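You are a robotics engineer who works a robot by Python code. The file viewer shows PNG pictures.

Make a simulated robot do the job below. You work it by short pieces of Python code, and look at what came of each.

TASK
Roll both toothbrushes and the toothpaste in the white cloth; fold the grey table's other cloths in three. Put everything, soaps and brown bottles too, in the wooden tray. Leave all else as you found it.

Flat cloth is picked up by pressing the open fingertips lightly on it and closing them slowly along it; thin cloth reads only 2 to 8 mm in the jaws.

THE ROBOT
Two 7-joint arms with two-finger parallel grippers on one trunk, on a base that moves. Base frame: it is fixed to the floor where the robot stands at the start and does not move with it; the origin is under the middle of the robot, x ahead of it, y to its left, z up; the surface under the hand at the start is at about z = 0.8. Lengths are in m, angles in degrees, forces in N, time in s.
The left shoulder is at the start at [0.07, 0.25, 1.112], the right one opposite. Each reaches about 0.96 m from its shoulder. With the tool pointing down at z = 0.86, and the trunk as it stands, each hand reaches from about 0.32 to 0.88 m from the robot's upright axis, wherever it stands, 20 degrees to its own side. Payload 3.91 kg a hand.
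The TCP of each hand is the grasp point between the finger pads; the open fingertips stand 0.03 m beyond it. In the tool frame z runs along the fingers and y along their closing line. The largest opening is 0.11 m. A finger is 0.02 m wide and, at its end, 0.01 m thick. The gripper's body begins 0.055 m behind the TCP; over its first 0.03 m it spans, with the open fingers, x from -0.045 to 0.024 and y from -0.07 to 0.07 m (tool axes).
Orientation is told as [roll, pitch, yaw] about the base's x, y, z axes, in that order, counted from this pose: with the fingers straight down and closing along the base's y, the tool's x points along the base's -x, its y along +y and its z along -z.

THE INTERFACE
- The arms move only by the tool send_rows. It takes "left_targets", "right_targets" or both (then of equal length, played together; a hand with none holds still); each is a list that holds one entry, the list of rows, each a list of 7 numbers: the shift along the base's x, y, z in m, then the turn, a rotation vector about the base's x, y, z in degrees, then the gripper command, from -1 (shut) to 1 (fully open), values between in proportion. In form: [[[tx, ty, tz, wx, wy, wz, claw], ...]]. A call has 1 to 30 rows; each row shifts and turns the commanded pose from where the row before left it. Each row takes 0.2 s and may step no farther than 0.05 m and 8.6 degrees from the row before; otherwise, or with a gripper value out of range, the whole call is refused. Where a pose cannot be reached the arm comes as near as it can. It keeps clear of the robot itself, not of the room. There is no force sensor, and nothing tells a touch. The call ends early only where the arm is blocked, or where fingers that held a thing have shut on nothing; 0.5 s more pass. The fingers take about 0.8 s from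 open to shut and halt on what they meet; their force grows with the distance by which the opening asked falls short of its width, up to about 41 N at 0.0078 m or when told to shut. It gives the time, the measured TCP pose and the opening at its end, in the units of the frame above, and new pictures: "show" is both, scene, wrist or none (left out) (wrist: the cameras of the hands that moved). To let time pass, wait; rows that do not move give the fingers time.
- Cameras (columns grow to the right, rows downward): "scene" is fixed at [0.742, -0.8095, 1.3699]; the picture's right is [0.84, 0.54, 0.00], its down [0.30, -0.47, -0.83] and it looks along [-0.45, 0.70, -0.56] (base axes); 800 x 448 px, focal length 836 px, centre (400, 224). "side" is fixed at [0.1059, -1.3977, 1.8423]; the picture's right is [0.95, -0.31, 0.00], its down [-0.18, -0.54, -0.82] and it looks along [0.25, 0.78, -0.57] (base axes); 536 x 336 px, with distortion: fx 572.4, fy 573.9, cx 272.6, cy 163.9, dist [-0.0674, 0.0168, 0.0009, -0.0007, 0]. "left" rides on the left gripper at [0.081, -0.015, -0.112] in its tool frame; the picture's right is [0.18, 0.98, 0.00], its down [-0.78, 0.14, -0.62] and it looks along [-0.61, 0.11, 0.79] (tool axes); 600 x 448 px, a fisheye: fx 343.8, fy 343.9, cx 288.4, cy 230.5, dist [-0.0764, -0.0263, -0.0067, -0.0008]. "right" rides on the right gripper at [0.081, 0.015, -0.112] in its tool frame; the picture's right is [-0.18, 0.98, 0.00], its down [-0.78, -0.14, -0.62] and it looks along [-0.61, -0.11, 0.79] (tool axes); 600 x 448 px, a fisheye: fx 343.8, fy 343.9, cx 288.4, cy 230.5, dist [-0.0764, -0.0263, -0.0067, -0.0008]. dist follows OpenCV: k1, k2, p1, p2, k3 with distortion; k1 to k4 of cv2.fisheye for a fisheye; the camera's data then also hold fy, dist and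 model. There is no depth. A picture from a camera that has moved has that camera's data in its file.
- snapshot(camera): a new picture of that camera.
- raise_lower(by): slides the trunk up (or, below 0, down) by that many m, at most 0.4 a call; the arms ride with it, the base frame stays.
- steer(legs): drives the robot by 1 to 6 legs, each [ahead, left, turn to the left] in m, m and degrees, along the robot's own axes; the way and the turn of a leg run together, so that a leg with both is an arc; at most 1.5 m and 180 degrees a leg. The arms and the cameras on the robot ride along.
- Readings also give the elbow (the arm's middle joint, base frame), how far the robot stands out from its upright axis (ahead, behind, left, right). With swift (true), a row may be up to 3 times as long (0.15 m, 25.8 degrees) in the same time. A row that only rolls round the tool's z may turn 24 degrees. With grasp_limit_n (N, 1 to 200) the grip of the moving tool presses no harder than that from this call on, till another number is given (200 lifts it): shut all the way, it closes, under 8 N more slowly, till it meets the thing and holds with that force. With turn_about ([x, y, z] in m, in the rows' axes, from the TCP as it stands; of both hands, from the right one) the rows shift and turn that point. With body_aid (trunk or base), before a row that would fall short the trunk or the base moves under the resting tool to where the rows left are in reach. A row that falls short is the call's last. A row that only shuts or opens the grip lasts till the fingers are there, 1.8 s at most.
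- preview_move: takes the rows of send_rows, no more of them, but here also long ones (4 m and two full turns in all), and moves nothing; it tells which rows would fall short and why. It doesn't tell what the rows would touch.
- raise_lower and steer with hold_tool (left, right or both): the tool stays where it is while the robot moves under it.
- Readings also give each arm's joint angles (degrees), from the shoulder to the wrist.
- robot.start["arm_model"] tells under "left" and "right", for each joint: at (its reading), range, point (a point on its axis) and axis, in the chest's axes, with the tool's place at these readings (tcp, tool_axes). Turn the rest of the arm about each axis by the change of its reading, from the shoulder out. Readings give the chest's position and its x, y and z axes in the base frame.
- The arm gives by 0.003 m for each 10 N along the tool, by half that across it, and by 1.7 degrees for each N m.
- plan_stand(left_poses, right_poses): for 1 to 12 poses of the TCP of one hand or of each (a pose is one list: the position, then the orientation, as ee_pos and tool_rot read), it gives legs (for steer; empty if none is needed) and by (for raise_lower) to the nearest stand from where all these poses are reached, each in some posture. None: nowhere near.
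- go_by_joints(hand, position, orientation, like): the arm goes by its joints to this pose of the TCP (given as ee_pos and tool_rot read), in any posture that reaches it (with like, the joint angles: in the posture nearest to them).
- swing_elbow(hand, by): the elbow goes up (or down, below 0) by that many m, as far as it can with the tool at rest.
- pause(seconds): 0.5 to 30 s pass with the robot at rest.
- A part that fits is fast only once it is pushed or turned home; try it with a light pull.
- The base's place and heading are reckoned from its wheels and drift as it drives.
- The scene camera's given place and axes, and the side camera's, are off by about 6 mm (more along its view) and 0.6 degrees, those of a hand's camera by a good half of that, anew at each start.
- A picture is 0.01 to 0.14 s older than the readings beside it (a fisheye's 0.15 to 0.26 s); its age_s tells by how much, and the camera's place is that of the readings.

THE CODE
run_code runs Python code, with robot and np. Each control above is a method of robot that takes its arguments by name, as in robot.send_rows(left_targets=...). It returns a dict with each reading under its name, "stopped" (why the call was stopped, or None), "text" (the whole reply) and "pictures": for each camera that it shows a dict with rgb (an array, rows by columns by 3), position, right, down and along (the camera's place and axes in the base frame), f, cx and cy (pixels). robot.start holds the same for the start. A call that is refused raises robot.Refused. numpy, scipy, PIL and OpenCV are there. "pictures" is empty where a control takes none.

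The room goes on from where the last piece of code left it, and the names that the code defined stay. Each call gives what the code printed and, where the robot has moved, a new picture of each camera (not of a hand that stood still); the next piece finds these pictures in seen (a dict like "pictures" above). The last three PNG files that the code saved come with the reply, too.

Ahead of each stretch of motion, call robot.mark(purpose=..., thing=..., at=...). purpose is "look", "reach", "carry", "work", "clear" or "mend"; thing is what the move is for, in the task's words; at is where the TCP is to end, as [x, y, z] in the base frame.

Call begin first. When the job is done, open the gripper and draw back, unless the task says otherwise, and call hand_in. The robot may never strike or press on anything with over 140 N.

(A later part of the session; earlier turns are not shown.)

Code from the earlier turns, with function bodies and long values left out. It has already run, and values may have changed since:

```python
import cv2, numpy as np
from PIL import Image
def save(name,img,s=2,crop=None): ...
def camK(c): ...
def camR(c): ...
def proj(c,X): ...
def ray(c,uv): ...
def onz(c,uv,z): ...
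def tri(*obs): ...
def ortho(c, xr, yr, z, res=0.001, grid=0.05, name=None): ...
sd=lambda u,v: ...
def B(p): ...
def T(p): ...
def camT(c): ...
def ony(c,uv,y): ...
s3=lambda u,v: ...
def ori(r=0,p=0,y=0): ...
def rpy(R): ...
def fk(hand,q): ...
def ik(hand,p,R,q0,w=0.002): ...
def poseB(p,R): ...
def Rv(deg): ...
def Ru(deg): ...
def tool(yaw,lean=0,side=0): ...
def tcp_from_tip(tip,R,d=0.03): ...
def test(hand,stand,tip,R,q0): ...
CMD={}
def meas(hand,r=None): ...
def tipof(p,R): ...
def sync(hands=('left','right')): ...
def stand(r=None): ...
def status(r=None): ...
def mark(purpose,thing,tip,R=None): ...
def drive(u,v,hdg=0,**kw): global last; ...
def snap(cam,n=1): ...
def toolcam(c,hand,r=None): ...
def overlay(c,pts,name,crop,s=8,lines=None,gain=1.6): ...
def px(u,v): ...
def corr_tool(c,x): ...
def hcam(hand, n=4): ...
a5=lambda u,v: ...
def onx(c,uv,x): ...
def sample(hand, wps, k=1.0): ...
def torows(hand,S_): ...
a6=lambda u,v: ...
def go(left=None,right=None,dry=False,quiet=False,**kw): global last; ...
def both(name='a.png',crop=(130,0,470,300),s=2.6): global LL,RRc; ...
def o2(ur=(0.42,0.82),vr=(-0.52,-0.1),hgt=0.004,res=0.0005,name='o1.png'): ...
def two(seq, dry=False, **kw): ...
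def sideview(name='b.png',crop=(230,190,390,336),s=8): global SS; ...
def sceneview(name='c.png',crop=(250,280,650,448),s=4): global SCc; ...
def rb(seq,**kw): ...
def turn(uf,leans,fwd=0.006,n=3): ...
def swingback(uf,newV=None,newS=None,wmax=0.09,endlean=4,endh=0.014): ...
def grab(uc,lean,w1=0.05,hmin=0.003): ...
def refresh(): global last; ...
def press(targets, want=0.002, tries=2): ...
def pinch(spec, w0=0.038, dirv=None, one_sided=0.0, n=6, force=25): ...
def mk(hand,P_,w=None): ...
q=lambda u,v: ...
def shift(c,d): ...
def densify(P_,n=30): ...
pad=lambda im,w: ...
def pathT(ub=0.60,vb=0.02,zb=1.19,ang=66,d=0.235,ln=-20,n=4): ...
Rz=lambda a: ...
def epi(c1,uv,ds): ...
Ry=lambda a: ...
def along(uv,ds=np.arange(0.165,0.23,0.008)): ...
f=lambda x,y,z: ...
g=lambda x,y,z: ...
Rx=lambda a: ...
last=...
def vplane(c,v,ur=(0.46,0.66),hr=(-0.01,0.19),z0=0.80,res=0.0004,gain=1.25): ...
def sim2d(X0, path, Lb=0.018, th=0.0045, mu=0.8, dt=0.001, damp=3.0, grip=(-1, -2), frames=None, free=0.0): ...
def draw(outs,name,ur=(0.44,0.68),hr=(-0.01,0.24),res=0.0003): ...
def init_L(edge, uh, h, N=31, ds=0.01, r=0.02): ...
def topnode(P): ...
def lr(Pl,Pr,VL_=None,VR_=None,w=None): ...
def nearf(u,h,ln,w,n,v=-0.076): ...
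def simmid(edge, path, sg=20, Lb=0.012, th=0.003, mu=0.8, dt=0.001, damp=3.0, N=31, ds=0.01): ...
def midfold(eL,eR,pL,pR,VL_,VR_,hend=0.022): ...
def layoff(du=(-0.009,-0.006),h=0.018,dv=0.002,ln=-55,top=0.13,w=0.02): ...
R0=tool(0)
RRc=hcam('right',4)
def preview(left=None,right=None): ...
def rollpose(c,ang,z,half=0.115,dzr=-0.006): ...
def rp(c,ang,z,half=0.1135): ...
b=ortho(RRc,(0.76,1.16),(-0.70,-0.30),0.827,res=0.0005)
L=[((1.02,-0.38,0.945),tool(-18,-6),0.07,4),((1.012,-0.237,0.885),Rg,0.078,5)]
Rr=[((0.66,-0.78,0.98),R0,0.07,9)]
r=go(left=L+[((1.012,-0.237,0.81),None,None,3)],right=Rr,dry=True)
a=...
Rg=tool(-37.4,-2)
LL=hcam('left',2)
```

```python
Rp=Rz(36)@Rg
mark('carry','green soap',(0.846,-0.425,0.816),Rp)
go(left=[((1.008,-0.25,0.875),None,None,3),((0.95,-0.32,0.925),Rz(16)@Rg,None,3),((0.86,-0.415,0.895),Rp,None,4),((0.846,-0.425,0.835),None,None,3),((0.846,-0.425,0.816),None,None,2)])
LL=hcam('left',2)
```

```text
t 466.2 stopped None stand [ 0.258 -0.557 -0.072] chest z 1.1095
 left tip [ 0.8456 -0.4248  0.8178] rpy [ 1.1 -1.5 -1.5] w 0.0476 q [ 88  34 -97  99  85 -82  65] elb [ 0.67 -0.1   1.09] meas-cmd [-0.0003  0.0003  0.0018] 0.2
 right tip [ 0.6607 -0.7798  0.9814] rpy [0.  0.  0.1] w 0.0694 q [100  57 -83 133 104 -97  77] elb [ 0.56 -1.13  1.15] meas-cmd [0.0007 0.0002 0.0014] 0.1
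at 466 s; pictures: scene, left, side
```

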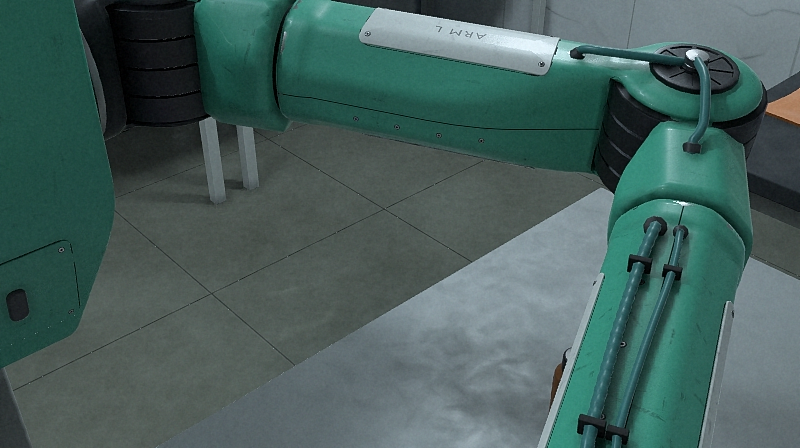

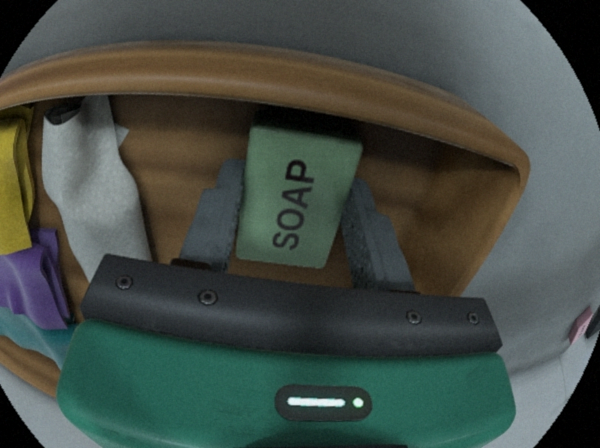

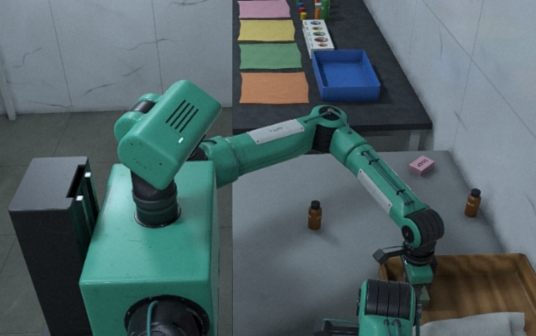

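```python
Rk=Rz(41)@tool(0,-19)
L0=[((0.846,-0.425,0.817),None,0.05,1),(None,None,0.068,2),((0.85,-0.423,0.87),None,0.07,2),((0.875,-0.37,0.925),None,None,2)]
L=[((0.95,-0.12,0.935),Rz(25)@tool(0,-12),0.078,6),((1.005,0.092,0.88),Rk,0.08,6)]
r=go(left=L0+L+[((1.03,0.112,0.812),None,None,3)],dry=True)
if 'every row' in r['text']:
    mark('reach','pink soap',(1.025,0.108,0.814),Rk)
    go(left=L0+L)
    LL=hcam('left',4)
    a=ortho(LL,(0.92,1.14),(-0.02,0.23),0.8045+0.03,res=0.0003,grid=0.02)
    Image.fromarray(a).save('o1.png')
    print(LL['position'])
```

```text
22 rows: every row is in reach
t 471.3 stopped None stand [ 0.258 -0.557 -0.072] chest z 1.1113
 left tip [1.0048 0.0923 0.8806] rpy [  0.1 -18.9  41. ] w 0.0796 q [ 90  53 -94  50  81 -72  40] elb [0.58 0.   1.11] meas-cmd [-0.0002  0.0003  0.0006] 0.2
 right tip [ 0.661  -0.779   0.9809] rpy [-0.1  0.   0.1] w 0.0694 q [ 99  57 -83 133 104 -97  77] elb [ 0.56 -1.13  1.15] meas-cmd [0.001  0.0011 0.0009] 0.2
[ 0.92357542 -0.0009515   0.98734367]
at 471 s; pictures: scene, left, side, o1.png
```

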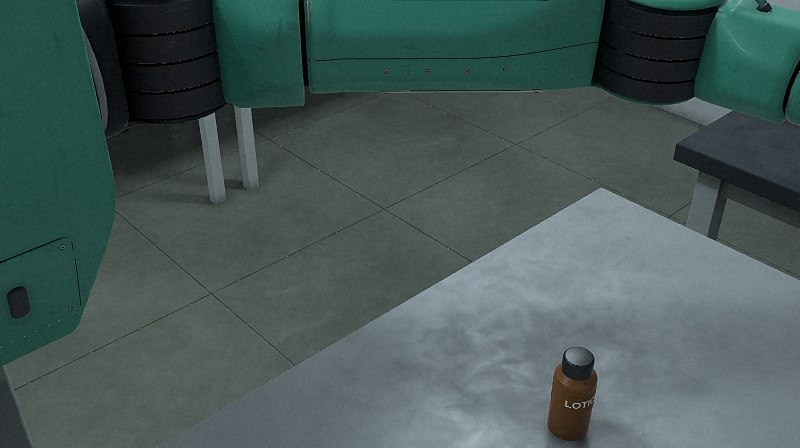

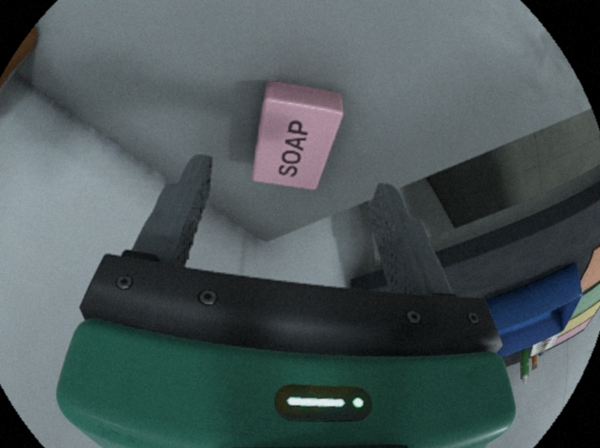

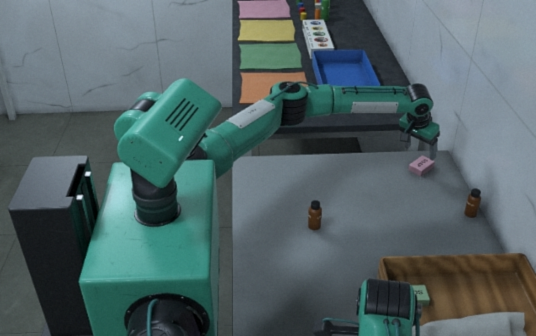

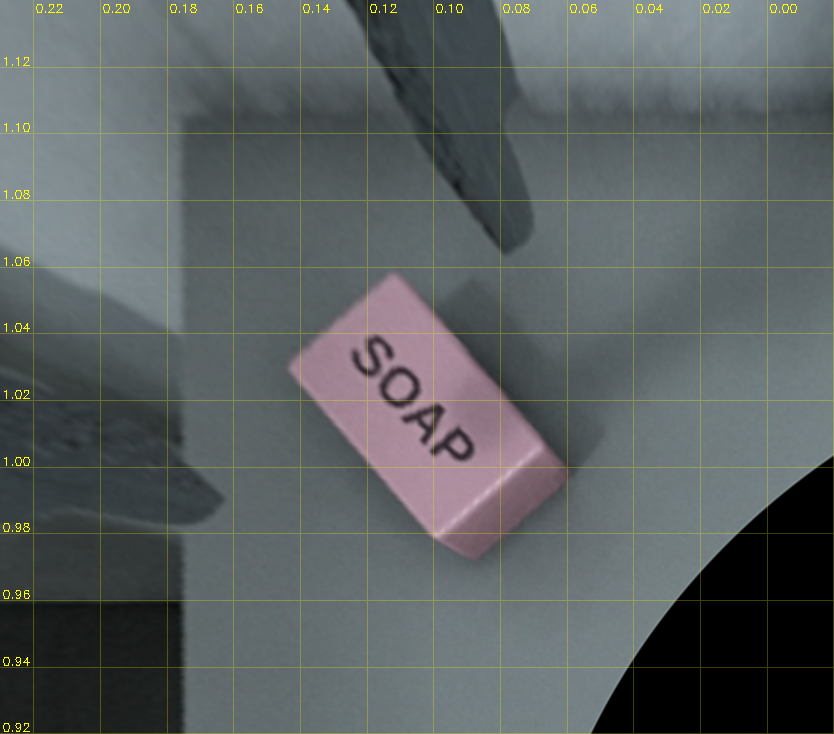

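```python
g=np.array([1.026,0.1136,0.8135])
go(left=[(g-Rk[:,2]*0.03,None,0.074,3),(g,None,0.068,2),(None,None,0.03,3),(None,None,0.0,2)],grasp_limit_n=12)
print(last['left_width'])
zg=tipof(*meas('left'))[2]
if 0.04<last['left_width']<0.055:
    Rp=Rz(-42.5)@Rk
    L=[((1.012,0.10,0.87),None,None,3),((0.965,-0.10,0.925),Rz(-18)@Rk,None,5),((0.94,-0.33,0.93),Rz(-38)@Rk,None,5),((0.934,-0.418,0.885),Rp,None,3),((0.934,-0.427,0.84),None,None,2),((0.934,-0.427,0.8165),None,None,3)]
    r=go(left=L,dry=True)
    if 'every row' in r['text']:
        mark('carry','pink soap',L[-1][0],Rp)
        go(left=L)
```

```text
t 475.0 stopped None stand [ 0.258 -0.557 -0.072] chest z 1.1113
 left tip [1.0258 0.1139 0.8142] rpy [  0.2 -18.8  41.1] w 0.0476 q [ 83  46 -91  33  83 -66  31] elb [ 0.62 -0.03  1.07] meas-cmd [-0.0001  0.0003  0.0007] 0.3
 right tip [ 0.661  -0.7791  0.9809] rpy [-0.1  0.   0.1] w 0.0694 q [ 99  57 -83 133 104 -97  77] elb [ 0.56 -1.13  1.15] meas-cmd [0.001  0.0009 0.0009] 0.2
0.0476
23 rows: every row is in reach
t 479.9 stopped None stand [ 0.258 -0.557 -0.072] chest z 1.1111
 left tip [ 0.9343 -0.4276  0.8201] rpy [  0.  -19.2  -1.4] w 0.0476 q [ 87  32 -98  95  69 -72  66] elb [ 0.67 -0.11  1.09] meas-cmd [ 0.0002 -0.0006  0.0035] 0.2
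 right tip [ 0.6607 -0.7801  0.9809] rpy [0.  0.  0.1] w 0.0694 q [ 99  57 -83 133 104 -97  77] elb [ 0.56 -1.13  1.15] meas-cmd [ 0.0007 -0.0001  0.0009] 0.1
at 480 s; pictures: scene, left, side
```

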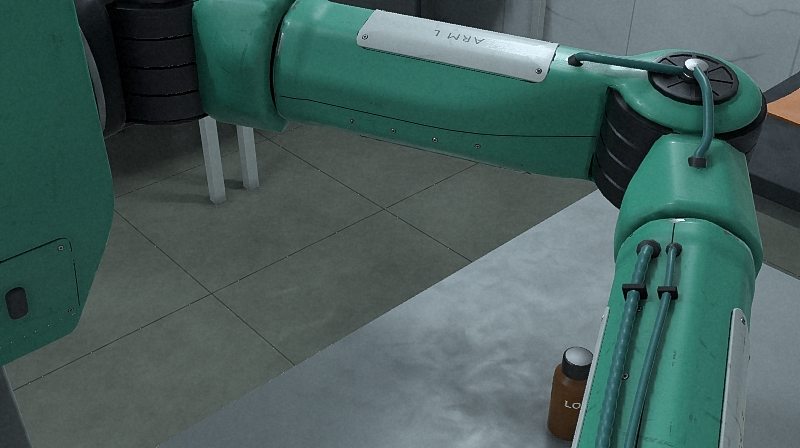

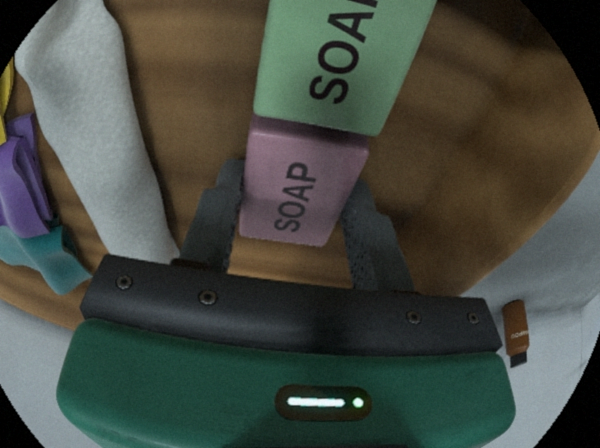

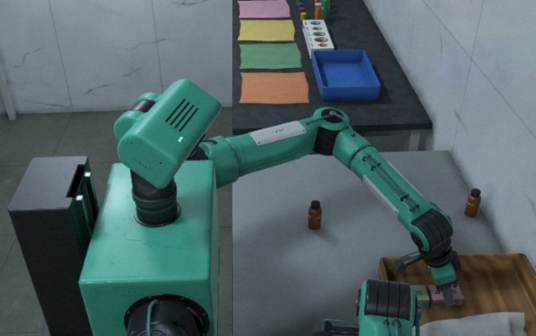

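```python
Rb=Rz(8)@tool(0,-17)
L0=[((0.934,-0.427,0.819),None,0.05,1),(None,None,0.068,2),((0.925,-0.425,0.87),None,0.07,2),((0.935,-0.38,0.925),None,None,2)]
L=[((1.02,-0.20,0.94),Rb,0.07,5),((1.078,-0.124,0.915),None,0.07,4)]
r=go(left=L0+L+[((1.106,-0.12,0.834),None,None,3)],dry=True)
if 'every row' in r['text']:
    mark('reach','brown bottle',(1.106,-0.12,0.834),Rb)
    go(left=L0+L)
    LL=hcam('left',4)
    def circ(c,r,z,n=12): return [(c[0]+r*np.cos(a),c[1]+r*np.sin(a),z) for a in np.linspace(0,2*np.pi,n,endpoint=False)]
    cb=(1.102,-0.12)
    overlay(LL,circ(cb,0.0175,0.806)+circ(cb,0.012,0.891),'a.png',(180,40,420,300),4,gain=1.5)
    print(LL['position'])
```

```text
19 rows: every row is in reach
t 483.5 stopped None stand [ 0.258 -0.557 -0.072] chest z 1.1099
 left tip [ 1.0783 -0.1245  0.9155] rpy [ -0.2 -17.1   8.1] w 0.0707 q [ 92  40 -91  53  85 -75  22] elb [ 0.64 -0.07  1.12] meas-cmd [ 0.0002 -0.0004  0.0005] 0.2
 right tip [ 0.661  -0.7795  0.9809] rpy [-0.1  0.   0.1] w 0.0694 q [100  57 -84 133 104 -97  77] elb [ 0.56 -1.13  1.15] meas-cmd [0.001  0.0005 0.0009] 0.2
[ 0.96271953 -0.15749957  1.02613062]
at 483 s; pictures: scene, left, side, a.png
```

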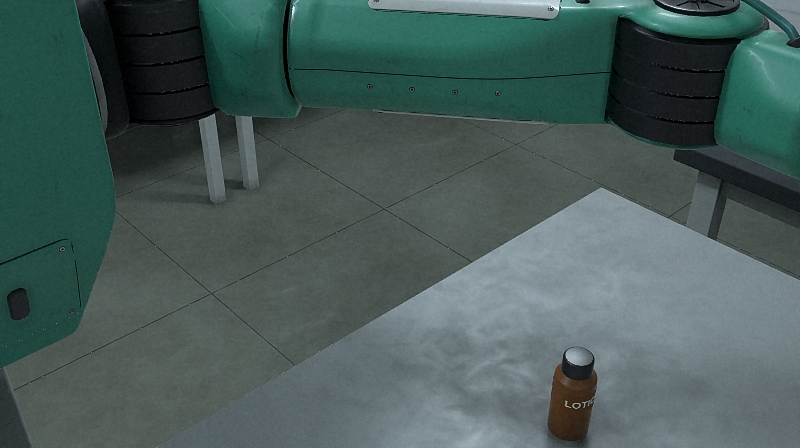

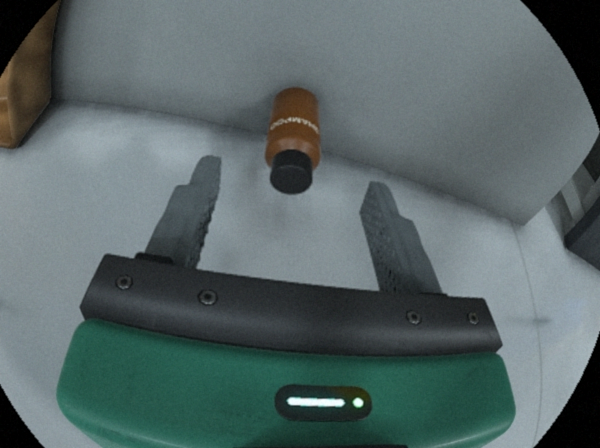

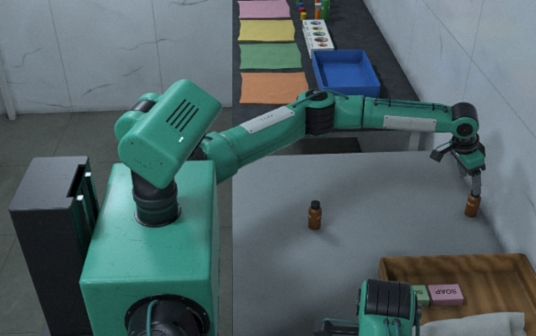

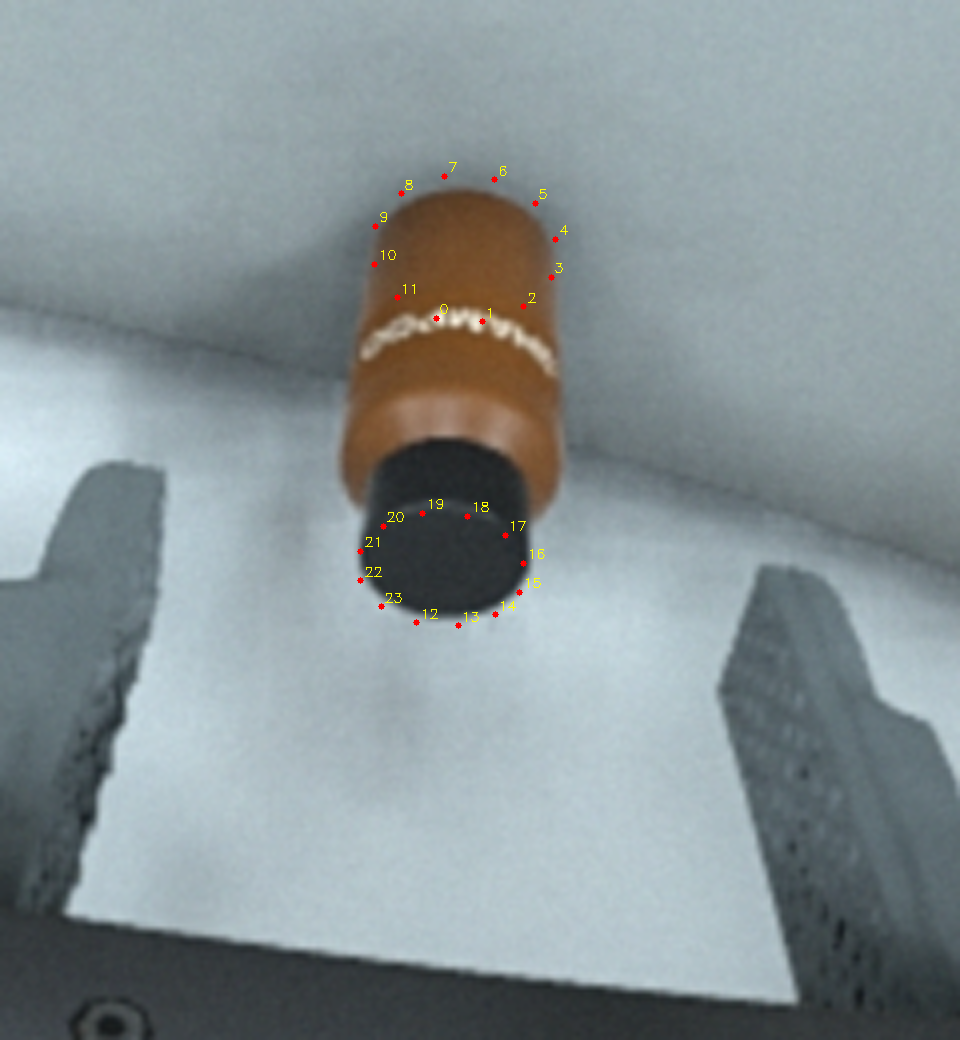

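```python
g=np.array([1.107,-0.1195,0.833])
go(left=[(g-Rb[:,2]*0.03,None,0.066,3),(g,None,0.056,3),(None,None,0.025,4),(None,None,0.0,2)],grasp_limit_n=10)
print(last['left_width'])
if 0.028<last['left_width']<0.042:
    Rp=Rz(-10)@Rb
    L=[((1.095,-0.125,0.885),None,None,3),((1.075,-0.23,0.945),Rz(-4)@Rb,None,4),((1.074,-0.39,0.94),Rp,None,4),((1.078,-0.427,0.875),None,None,3),((1.078,-0.427,0.8375),None,None,4)]
    r=go(left=L,dry=True)
    if 'every row' in r['text']:
        mark('carry','brown bottle',L[-1][0],Rp)
        go(left=L)
```

```text
t 488.1 stopped None stand [ 0.258 -0.557 -0.072] chest z 1.1102
 left tip [ 1.1069 -0.1189  0.8335] rpy [  0. -17.   8.] w 0.0346 q [ 85  33 -91  39  86 -68  16] elb [ 0.67 -0.11  1.08] meas-cmd [-0.0001  0.0005  0.0005] 0.0
 right tip [ 0.6609 -0.7798  0.9809] rpy [-0.1  0.   0.1] w 0.0694 q [100  57 -84 133 104 -97  77] elb [ 0.56 -1.13  1.15] meas-cmd [0.0009 0.0003 0.0009] 0.2
0.0346
18 rows: every row is in reach
t 492.0 stopped None stand [ 0.258 -0.557 -0.072] chest z 1.1162
 left tip [ 1.0777 -0.4278  0.8421] rpy [ -0.1 -17.1  -1.7] w 0.0346 q [ 86  17 -93  57  79 -71  40] elb [ 0.71 -0.21  1.09] meas-cmd [-0.0003 -0.0008  0.0046] 0.3
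 right tip [ 0.6602 -0.7806  0.9808] rpy [0.  0.  0.1] w 0.0694 q [100  58 -84 134 103 -96  77] elb [ 0.56 -1.13  1.16] meas-cmd [ 0.0002 -0.0006  0.0008] 0.1
at 492 s; pictures: scene, left, side
```

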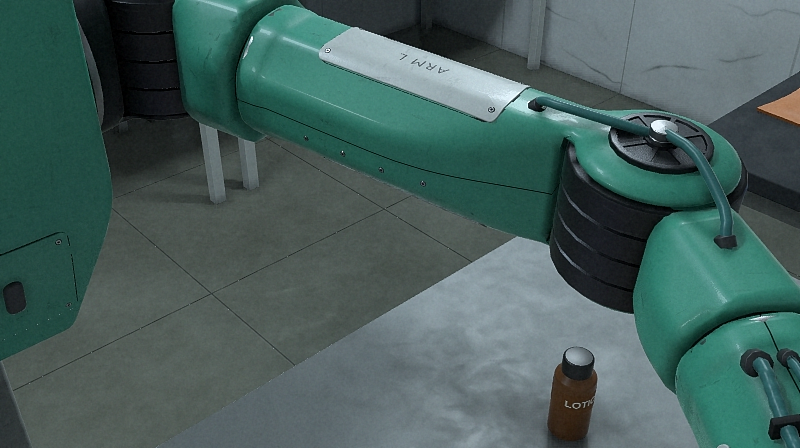

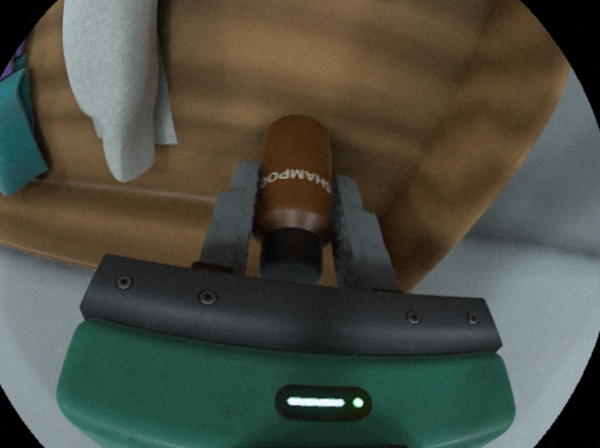

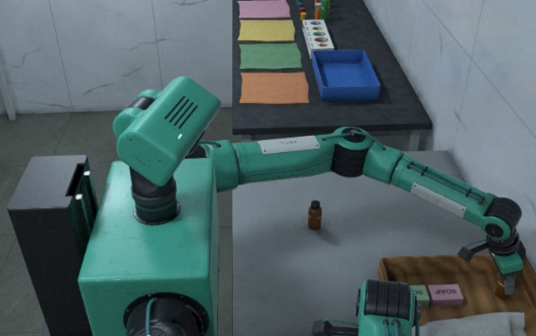

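```python
t0=np.array([1.078,-0.4275,0.841])
L0=[(t0,None,0.037,1),(None,None,0.062,3),(t0-Rp[:,2]*0.075,None,0.066,3),((1.0,-0.395,0.955),tool(0,-12),None,3)]
R1=tool(0,0)
L=[((0.76,-0.21,0.955),R1,0.07,7),((0.654,-0.145,0.915),None,0.07,4)]
r=go(left=L0+L+[((0.653,-0.144,0.834),None,None,3)],dry=True)
if 'every row' in r['text']:
    mark('clear','brown bottle',L0[-1][0],L0[-1][1])
    go(left=L0[:3],quiet=True)
    mark('reach','brown bottle',(0.653,-0.144,0.834),R1)
    go(left=L0[3:]+L)
    LL=hcam('left',4)
    cb=(0.653,-0.144)
    overlay(LL,circ(cb,0.0175,0.8045)+circ(cb,0.012,0.8885),'a.png',(180,40,420,300),4,gain=1.5)
    sideview('sv.png',(360,190,536,336),6)
```

```text
24 rows: every row is in reach
t 498.1 stopped None stand [ 0.258 -0.557 -0.072] chest z 1.1142
 left tip [ 0.6534 -0.1436  0.9154] rpy [-0.1  0.  -0.1] w 0.0694 q [ 92  87 -88 130  93 -93  42] elb [0.36 0.09 1.12] meas-cmd [-0.0006  0.0014  0.0004] 0.1
 right tip [ 0.6608 -0.779   0.9808] rpy [-0.1  0.   0.2] w 0.0694 q [100  57 -84 133 103 -96  77] elb [ 0.56 -1.13  1.16] meas-cmd [0.0008 0.0011 0.0008] 0.2
at 498 s; pictures: scene, left, side, a.png, sv.png
```

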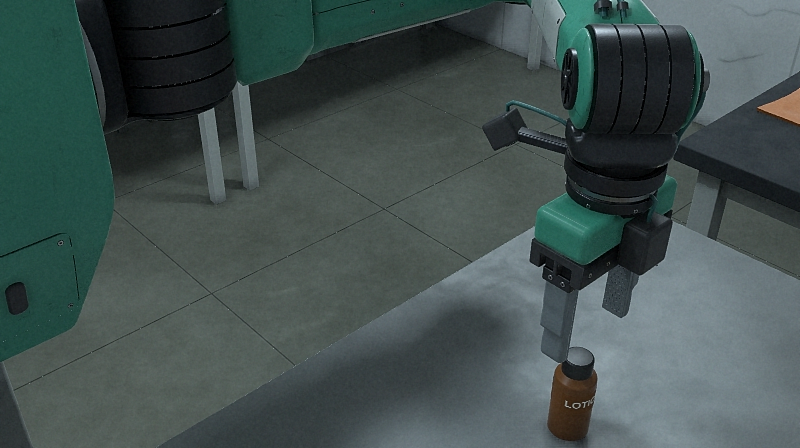

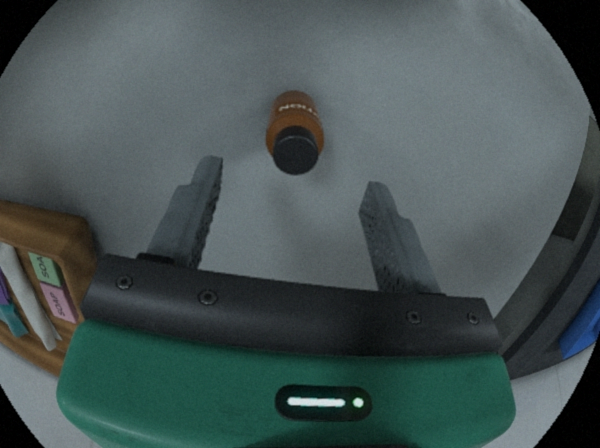

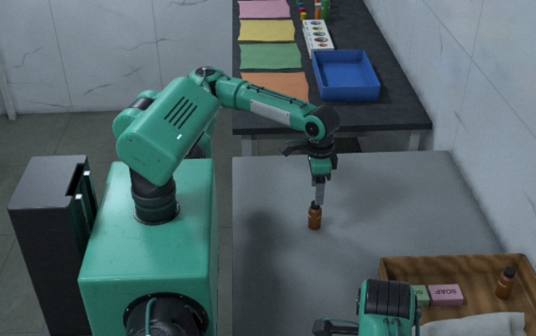

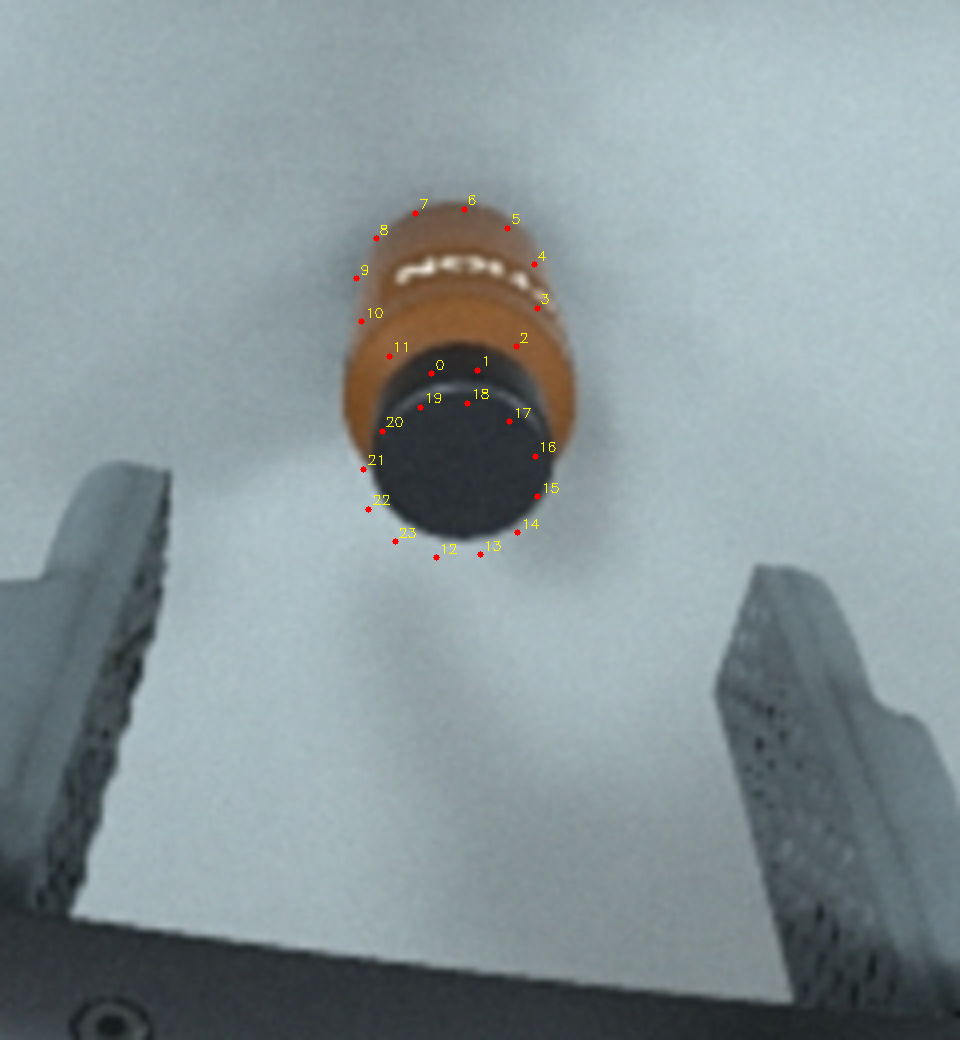

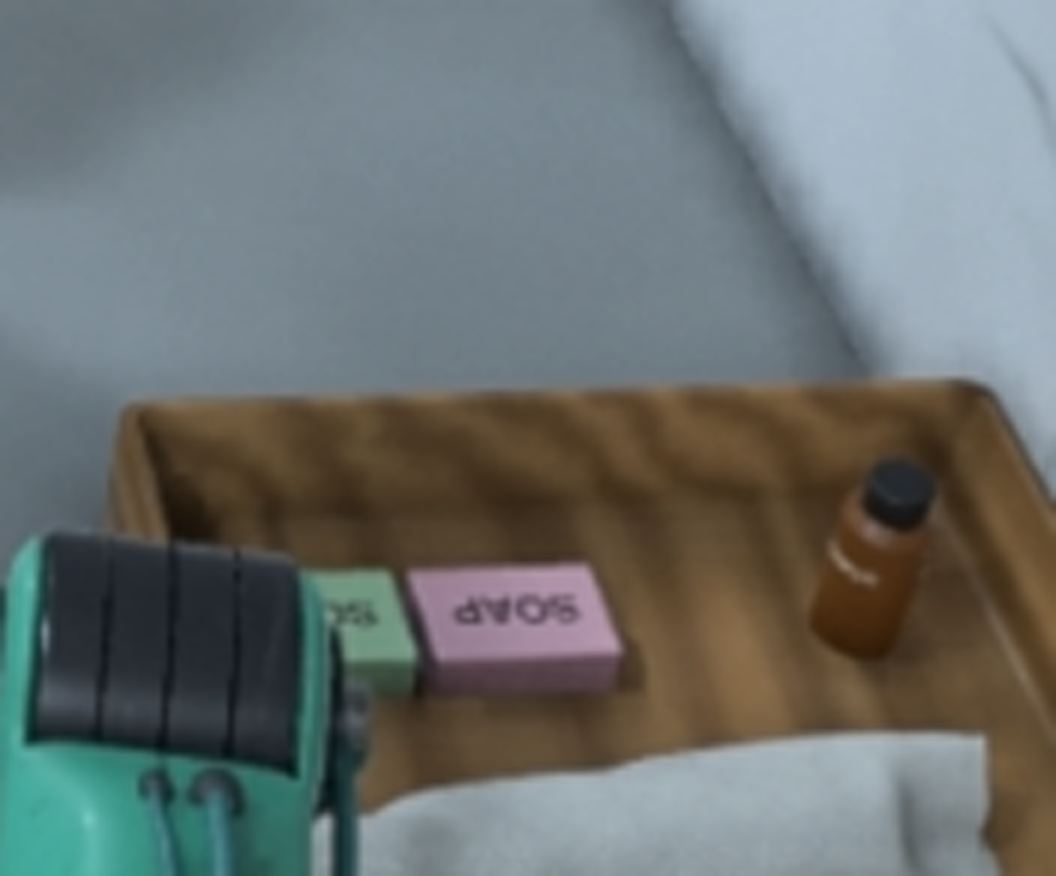

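```python
R1=tool(0,-3)
g=np.array([0.652,-0.143,0.833])
go(left=[(g+[-0.001,0,0.03],R1,0.064,3),(g,None,0.056,3),(None,None,0.025,4),(None,None,0.0,2)],grasp_limit_n=10)
print(last['left_width'])
if 0.028<last['left_width']<0.042:
    L=[((0.665,-0.152,0.885),None,None,3),((0.78,-0.26,0.95),None,None,5),((0.97,-0.405,0.945),None,None,6),((1.014,-0.427,0.885),None,None,3),((1.015,-0.427,0.841),None,None,4)]
    r=go(left=L,dry=True)
    if 'every row' in r['text']:
        mark('carry','brown bottle',L[-1][0],R1)
        go(left=L)
```

```text
t 501.8 stopped None stand [ 0.258 -0.557 -0.072] chest z 1.1142
 left tip [ 0.652  -0.1427  0.8337] rpy [-0.  -2.8 -0.1] w 0.0351 q [ 83  88 -94 131  81 -80  43] elb [0.36 0.09 1.11] meas-cmd [0.0001 0.0003 0.0007] 0.2
 right tip [ 0.6608 -0.779   0.9808] rpy [-0.1  0.   0.1] w 0.0694 q [100  57 -84 133 103 -96  77] elb [ 0.56 -1.13  1.16] meas-cmd [0.0008 0.001  0.0008] 0.2
0.0351
21 rows: every row is in reach
t 507.1 stopped None stand [ 0.258 -0.557 -0.072] chest z 1.1138
 left tip [ 1.0151 -0.4265  0.841 ] rpy [-0.1 -3.1 -0.1] w 0.0351 q [ 87  19 -93  60  87 -83  42] elb [ 0.71 -0.2   1.09] meas-cmd [0.     0.0005 0.    ] 0.2
 right tip [ 0.6609 -0.7803  0.9804] rpy [0.  0.  0.1] w 0.0694 q [100  58 -85 133 104 -96  77] elb [ 0.55 -1.13  1.16] meas-cmd [ 0.0009 -0.0003  0.0004] 0.1
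at 507 s; pictures: scene, left, side
```

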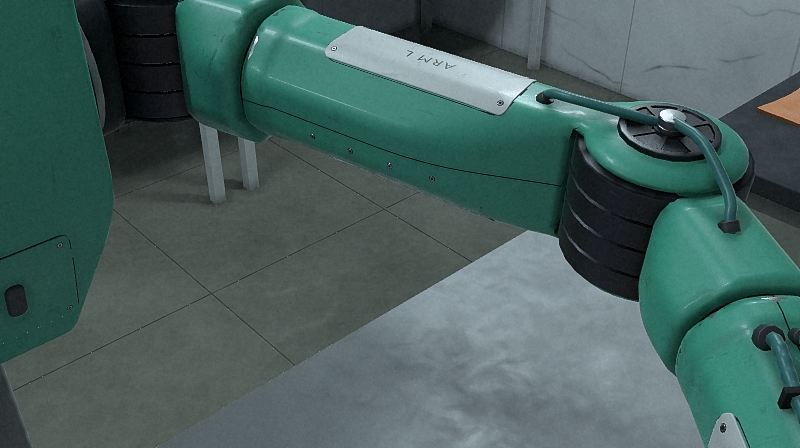

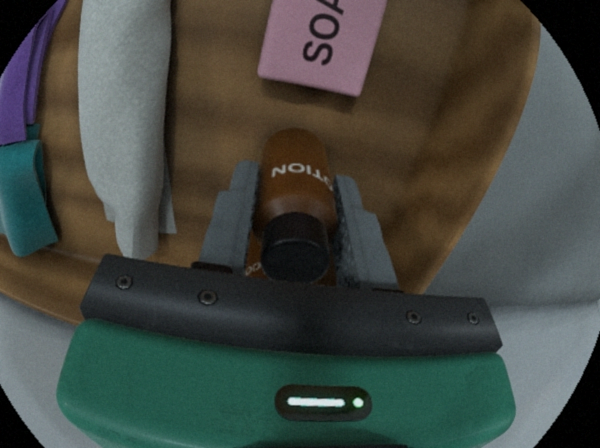

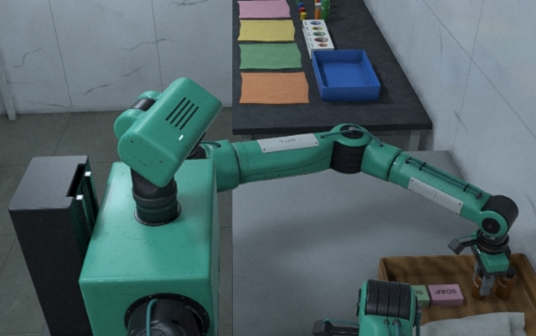

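```python
go(left=[((1.015,-0.427,0.838),None,None,1)])
dz=(meas('left')[0]-CMD['left'][0])[2]
if dz<0.0009: go(left=[((1.015,-0.427,0.8355),None,None,1)])
```

```text
t 507.4 stopped None stand [ 0.258 -0.557 -0.072] chest z 1.1138
 left tip [ 1.0152 -0.4262  0.8399] rpy [-0.1 -3.  -0.1] w 0.0351 q [ 87  19 -92  60  87 -83  42] elb [ 0.71 -0.2   1.09] meas-cmd [0.0002 0.0009 0.0019] 0.1
 right tip [ 0.6608 -0.7804  0.9805] rpy [0.  0.  0.1] w 0.0694 q [100  58 -85 133 104 -96  77] elb [ 0.55 -1.13  1.16] meas-cmd [ 0.0008 -0.0004  0.0005] 0.1
at 507 s; pictures: scene, side
```

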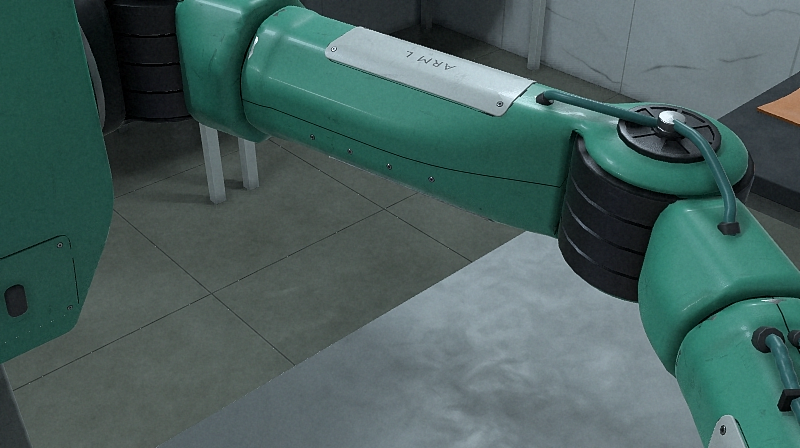

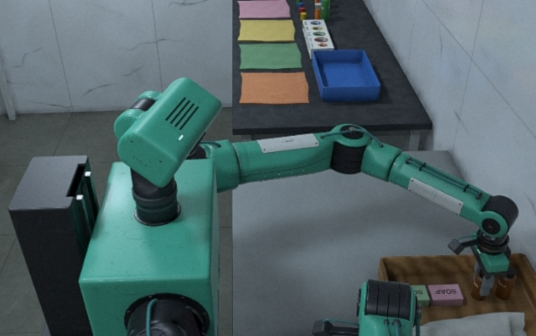

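```python
mark('clear','brown bottle',(0.89,-0.47,1.03),R0)
go(left=[((1.015,-0.4265,0.8392),None,0.038,1),(None,None,0.062,3),((1.011,-0.4265,0.925),None,0.068,3),((0.89,-0.47,1.03),R0,0.11,5)])
LL=hcam('left',6);RRc=hcam('right',6)
Image.fromarray(overlay(LL,[],None,(0,0,600,300),3,gain=1.3)).save('a.png')
a=ortho(LL,(0.74,1.16),(-0.97,-0.30),0.825,res=0.0005,grid=0)
Image.fromarray(np.clip(a*1.3,0,255).astype(np.uint8)).save('o1.png')
sideview('sv.png',(0,0,536,336),3)
```

```text
t 510.4 stopped None stand [ 0.258 -0.557 -0.072] chest z 1.1158
 left tip [ 0.8905 -0.4695  1.0304] rpy [ 0.1 -0.1 -0.1] w 0.1100 q [102  24 -87  84  99 -99  61] elb [ 0.69 -0.16  1.19] meas-cmd [0.0005 0.0005 0.0004] 0.2
 right tip [ 0.6611 -0.7803  0.9804] rpy [0.  0.  0.1] w 0.0694 q [100  58 -85 133 103 -96  77] elb [ 0.56 -1.13  1.16] meas-cmd [ 0.0011 -0.0003  0.0004] 0.1
at 510 s; pictures: scene, left, side, a.png, o1.png, sv.png
```

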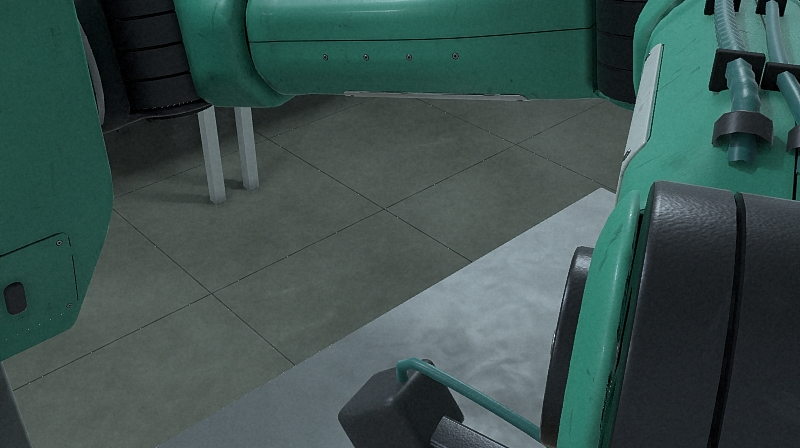

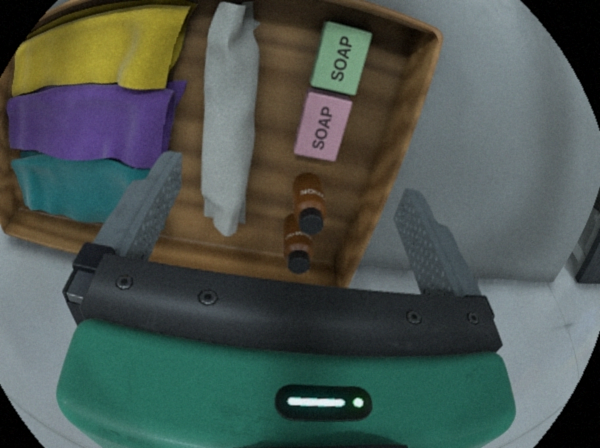

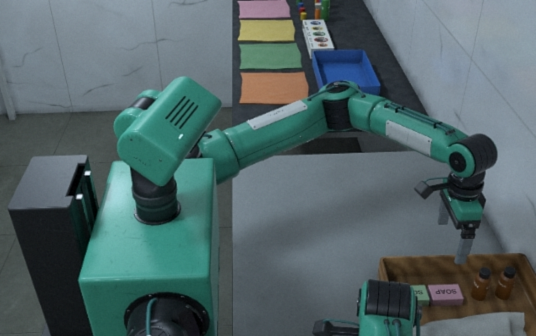

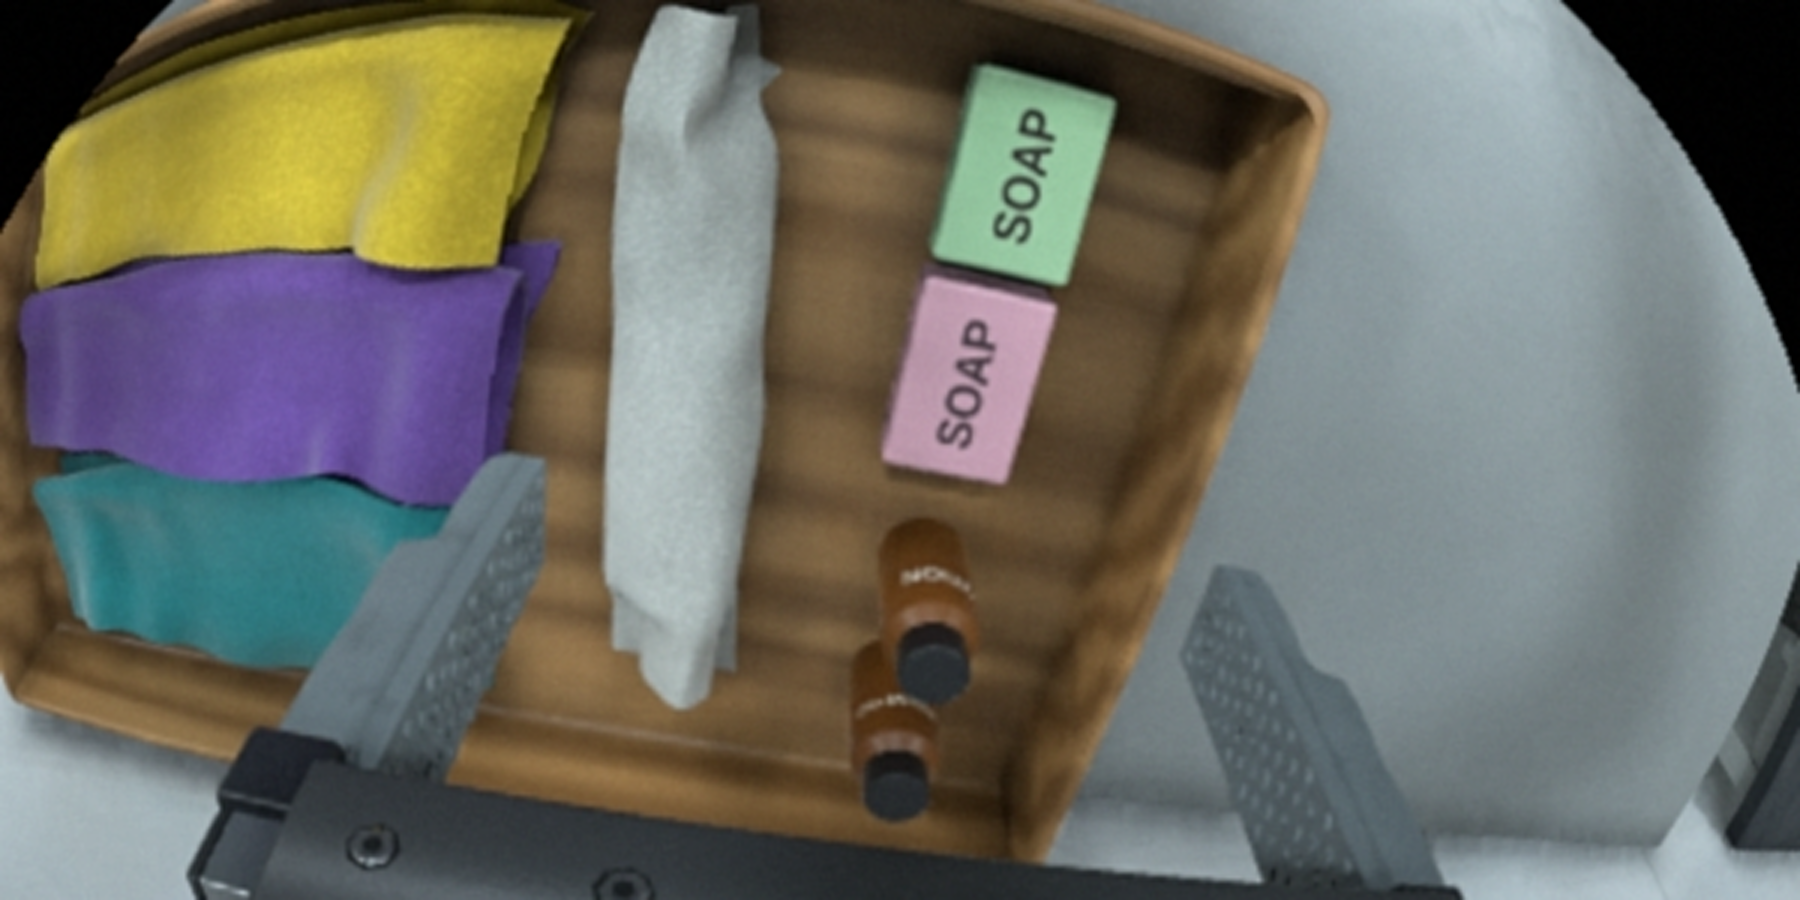

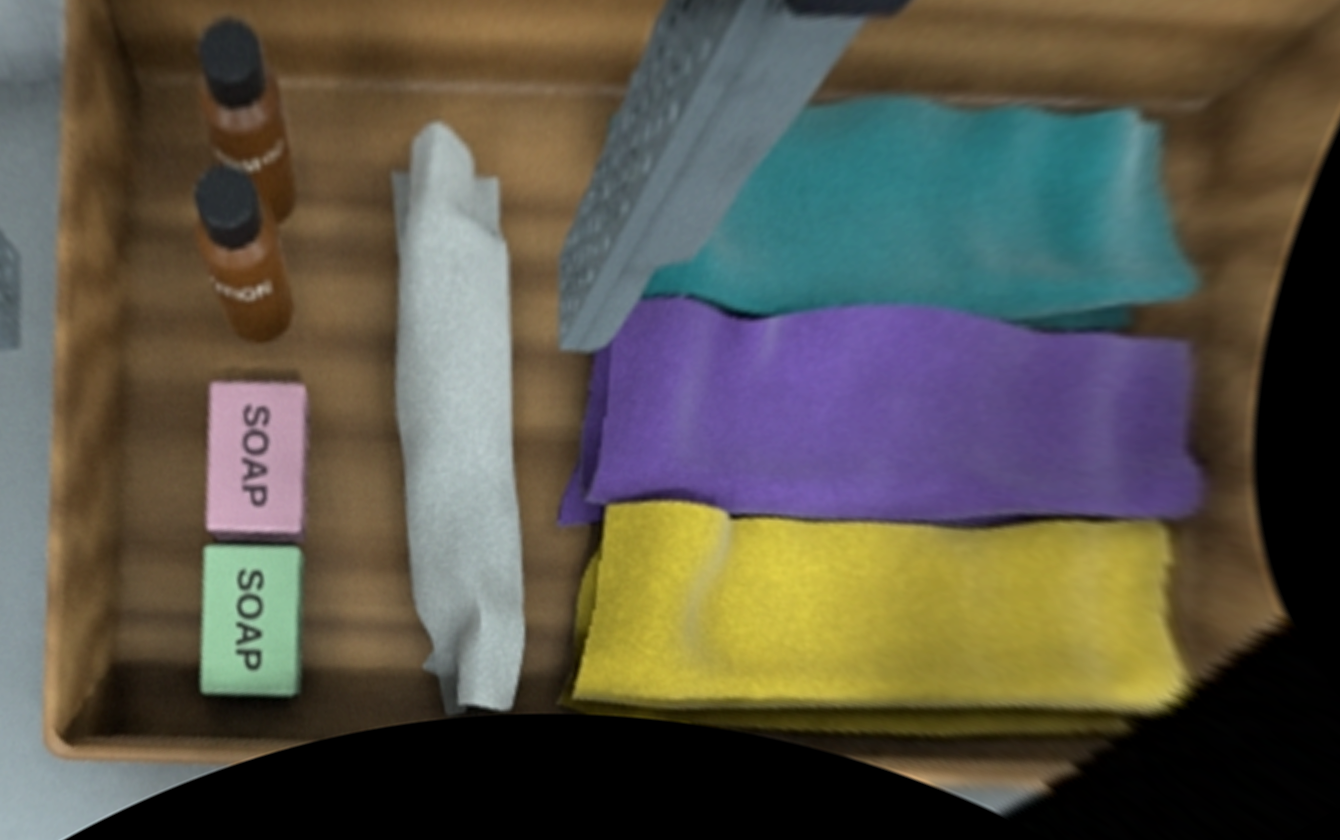

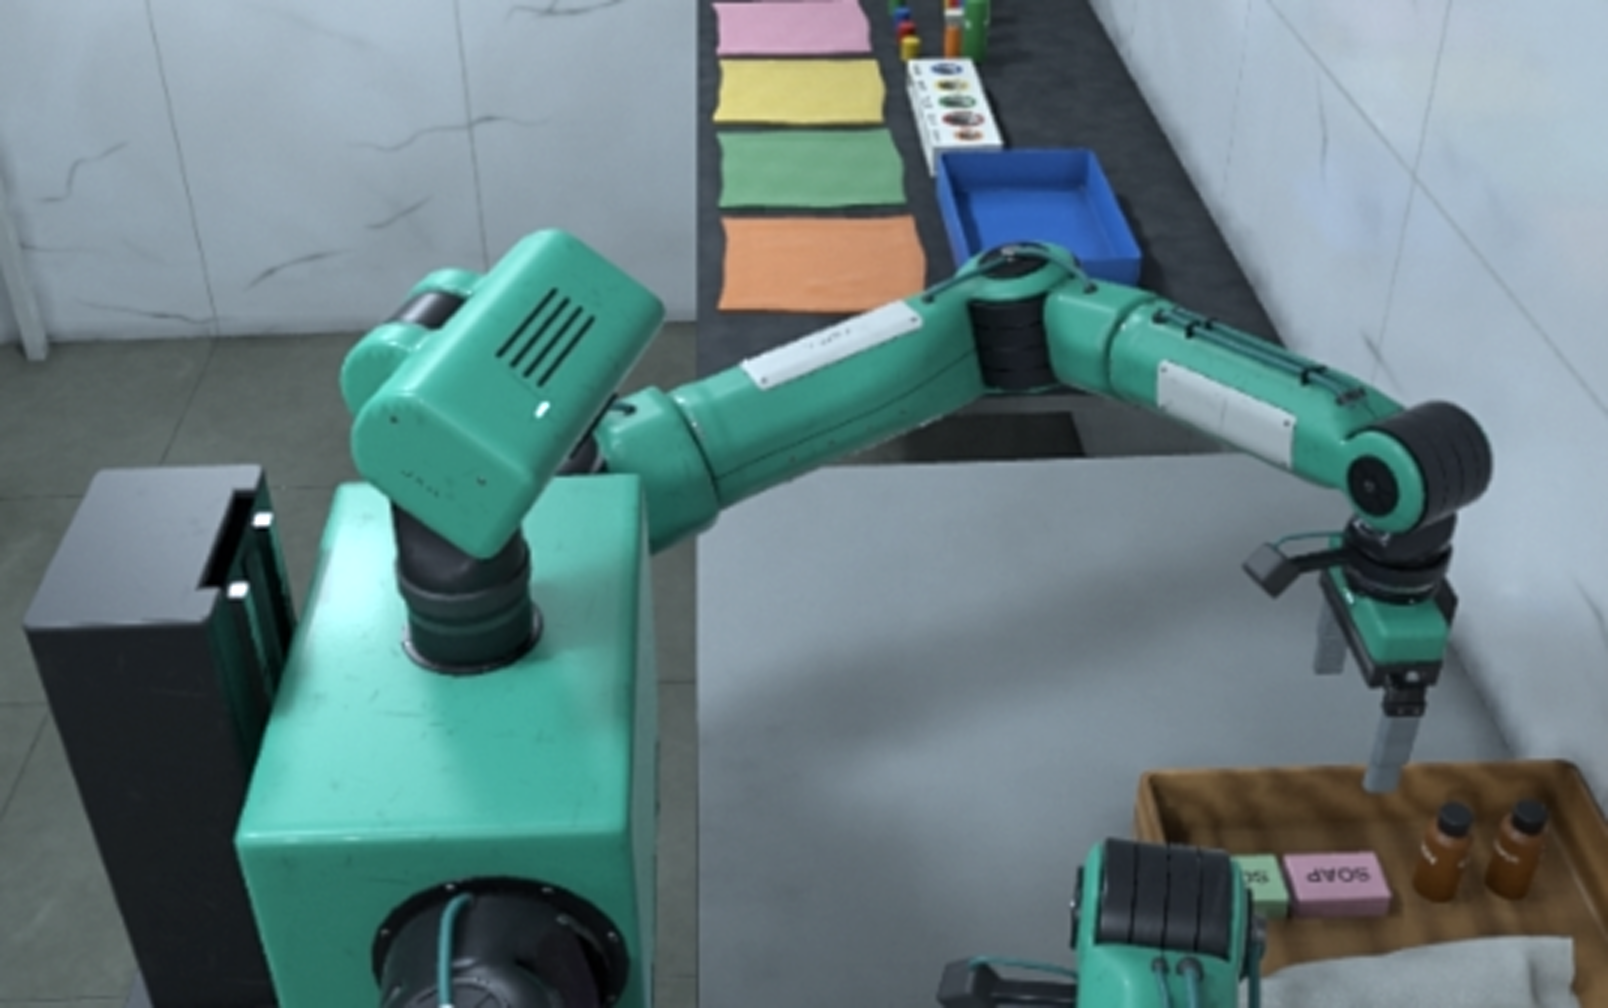

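```python
mark('clear','wooden tray',(0.66,-0.32,1.02),R0)
go(left=[((0.66,-0.32,1.02),R0,0.11,7)],right=[((0.655,-0.79,1.01),R0,0.11,7)])
S=snap('side',4)
s0=robot.start['pictures']['side']['rgb']
a=cv2.resize(s0,None,fx=1.7,fy=1.7,interpolation=cv2.INTER_CUBIC);b=cv2.resize(S['rgb'].astype(np.uint8),None,fx=1.7,fy=1.7,interpolation=cv2.INTER_CUBIC)
Image.fromarray(np.hstack([a,b])).save('cmp.png')
both('a.png',(0,0,600,448),1.5)
```

```text
t 513.2 stopped None stand [ 0.258 -0.557 -0.072] chest z 1.1161
 left tip [ 0.6598 -0.3189  1.0208] rpy [ 0.2 -0.2  0. ] w 0.1100 q [ 104   59  -82  132  108 -100   74] elb [0.54 0.03 1.17] meas-cmd [-0.0003  0.001   0.0008] 0.3
 right tip [ 0.6552 -0.7897  1.0111] rpy [0.  0.  0.2] w 0.1095 q [103  59 -82 133 108 -99  76] elb [ 0.54 -1.14  1.17] meas-cmd [0.0002 0.0003 0.0011] 0.2
at 513 s; pictures: scene, right, left, side, cmp.png, a.png
```

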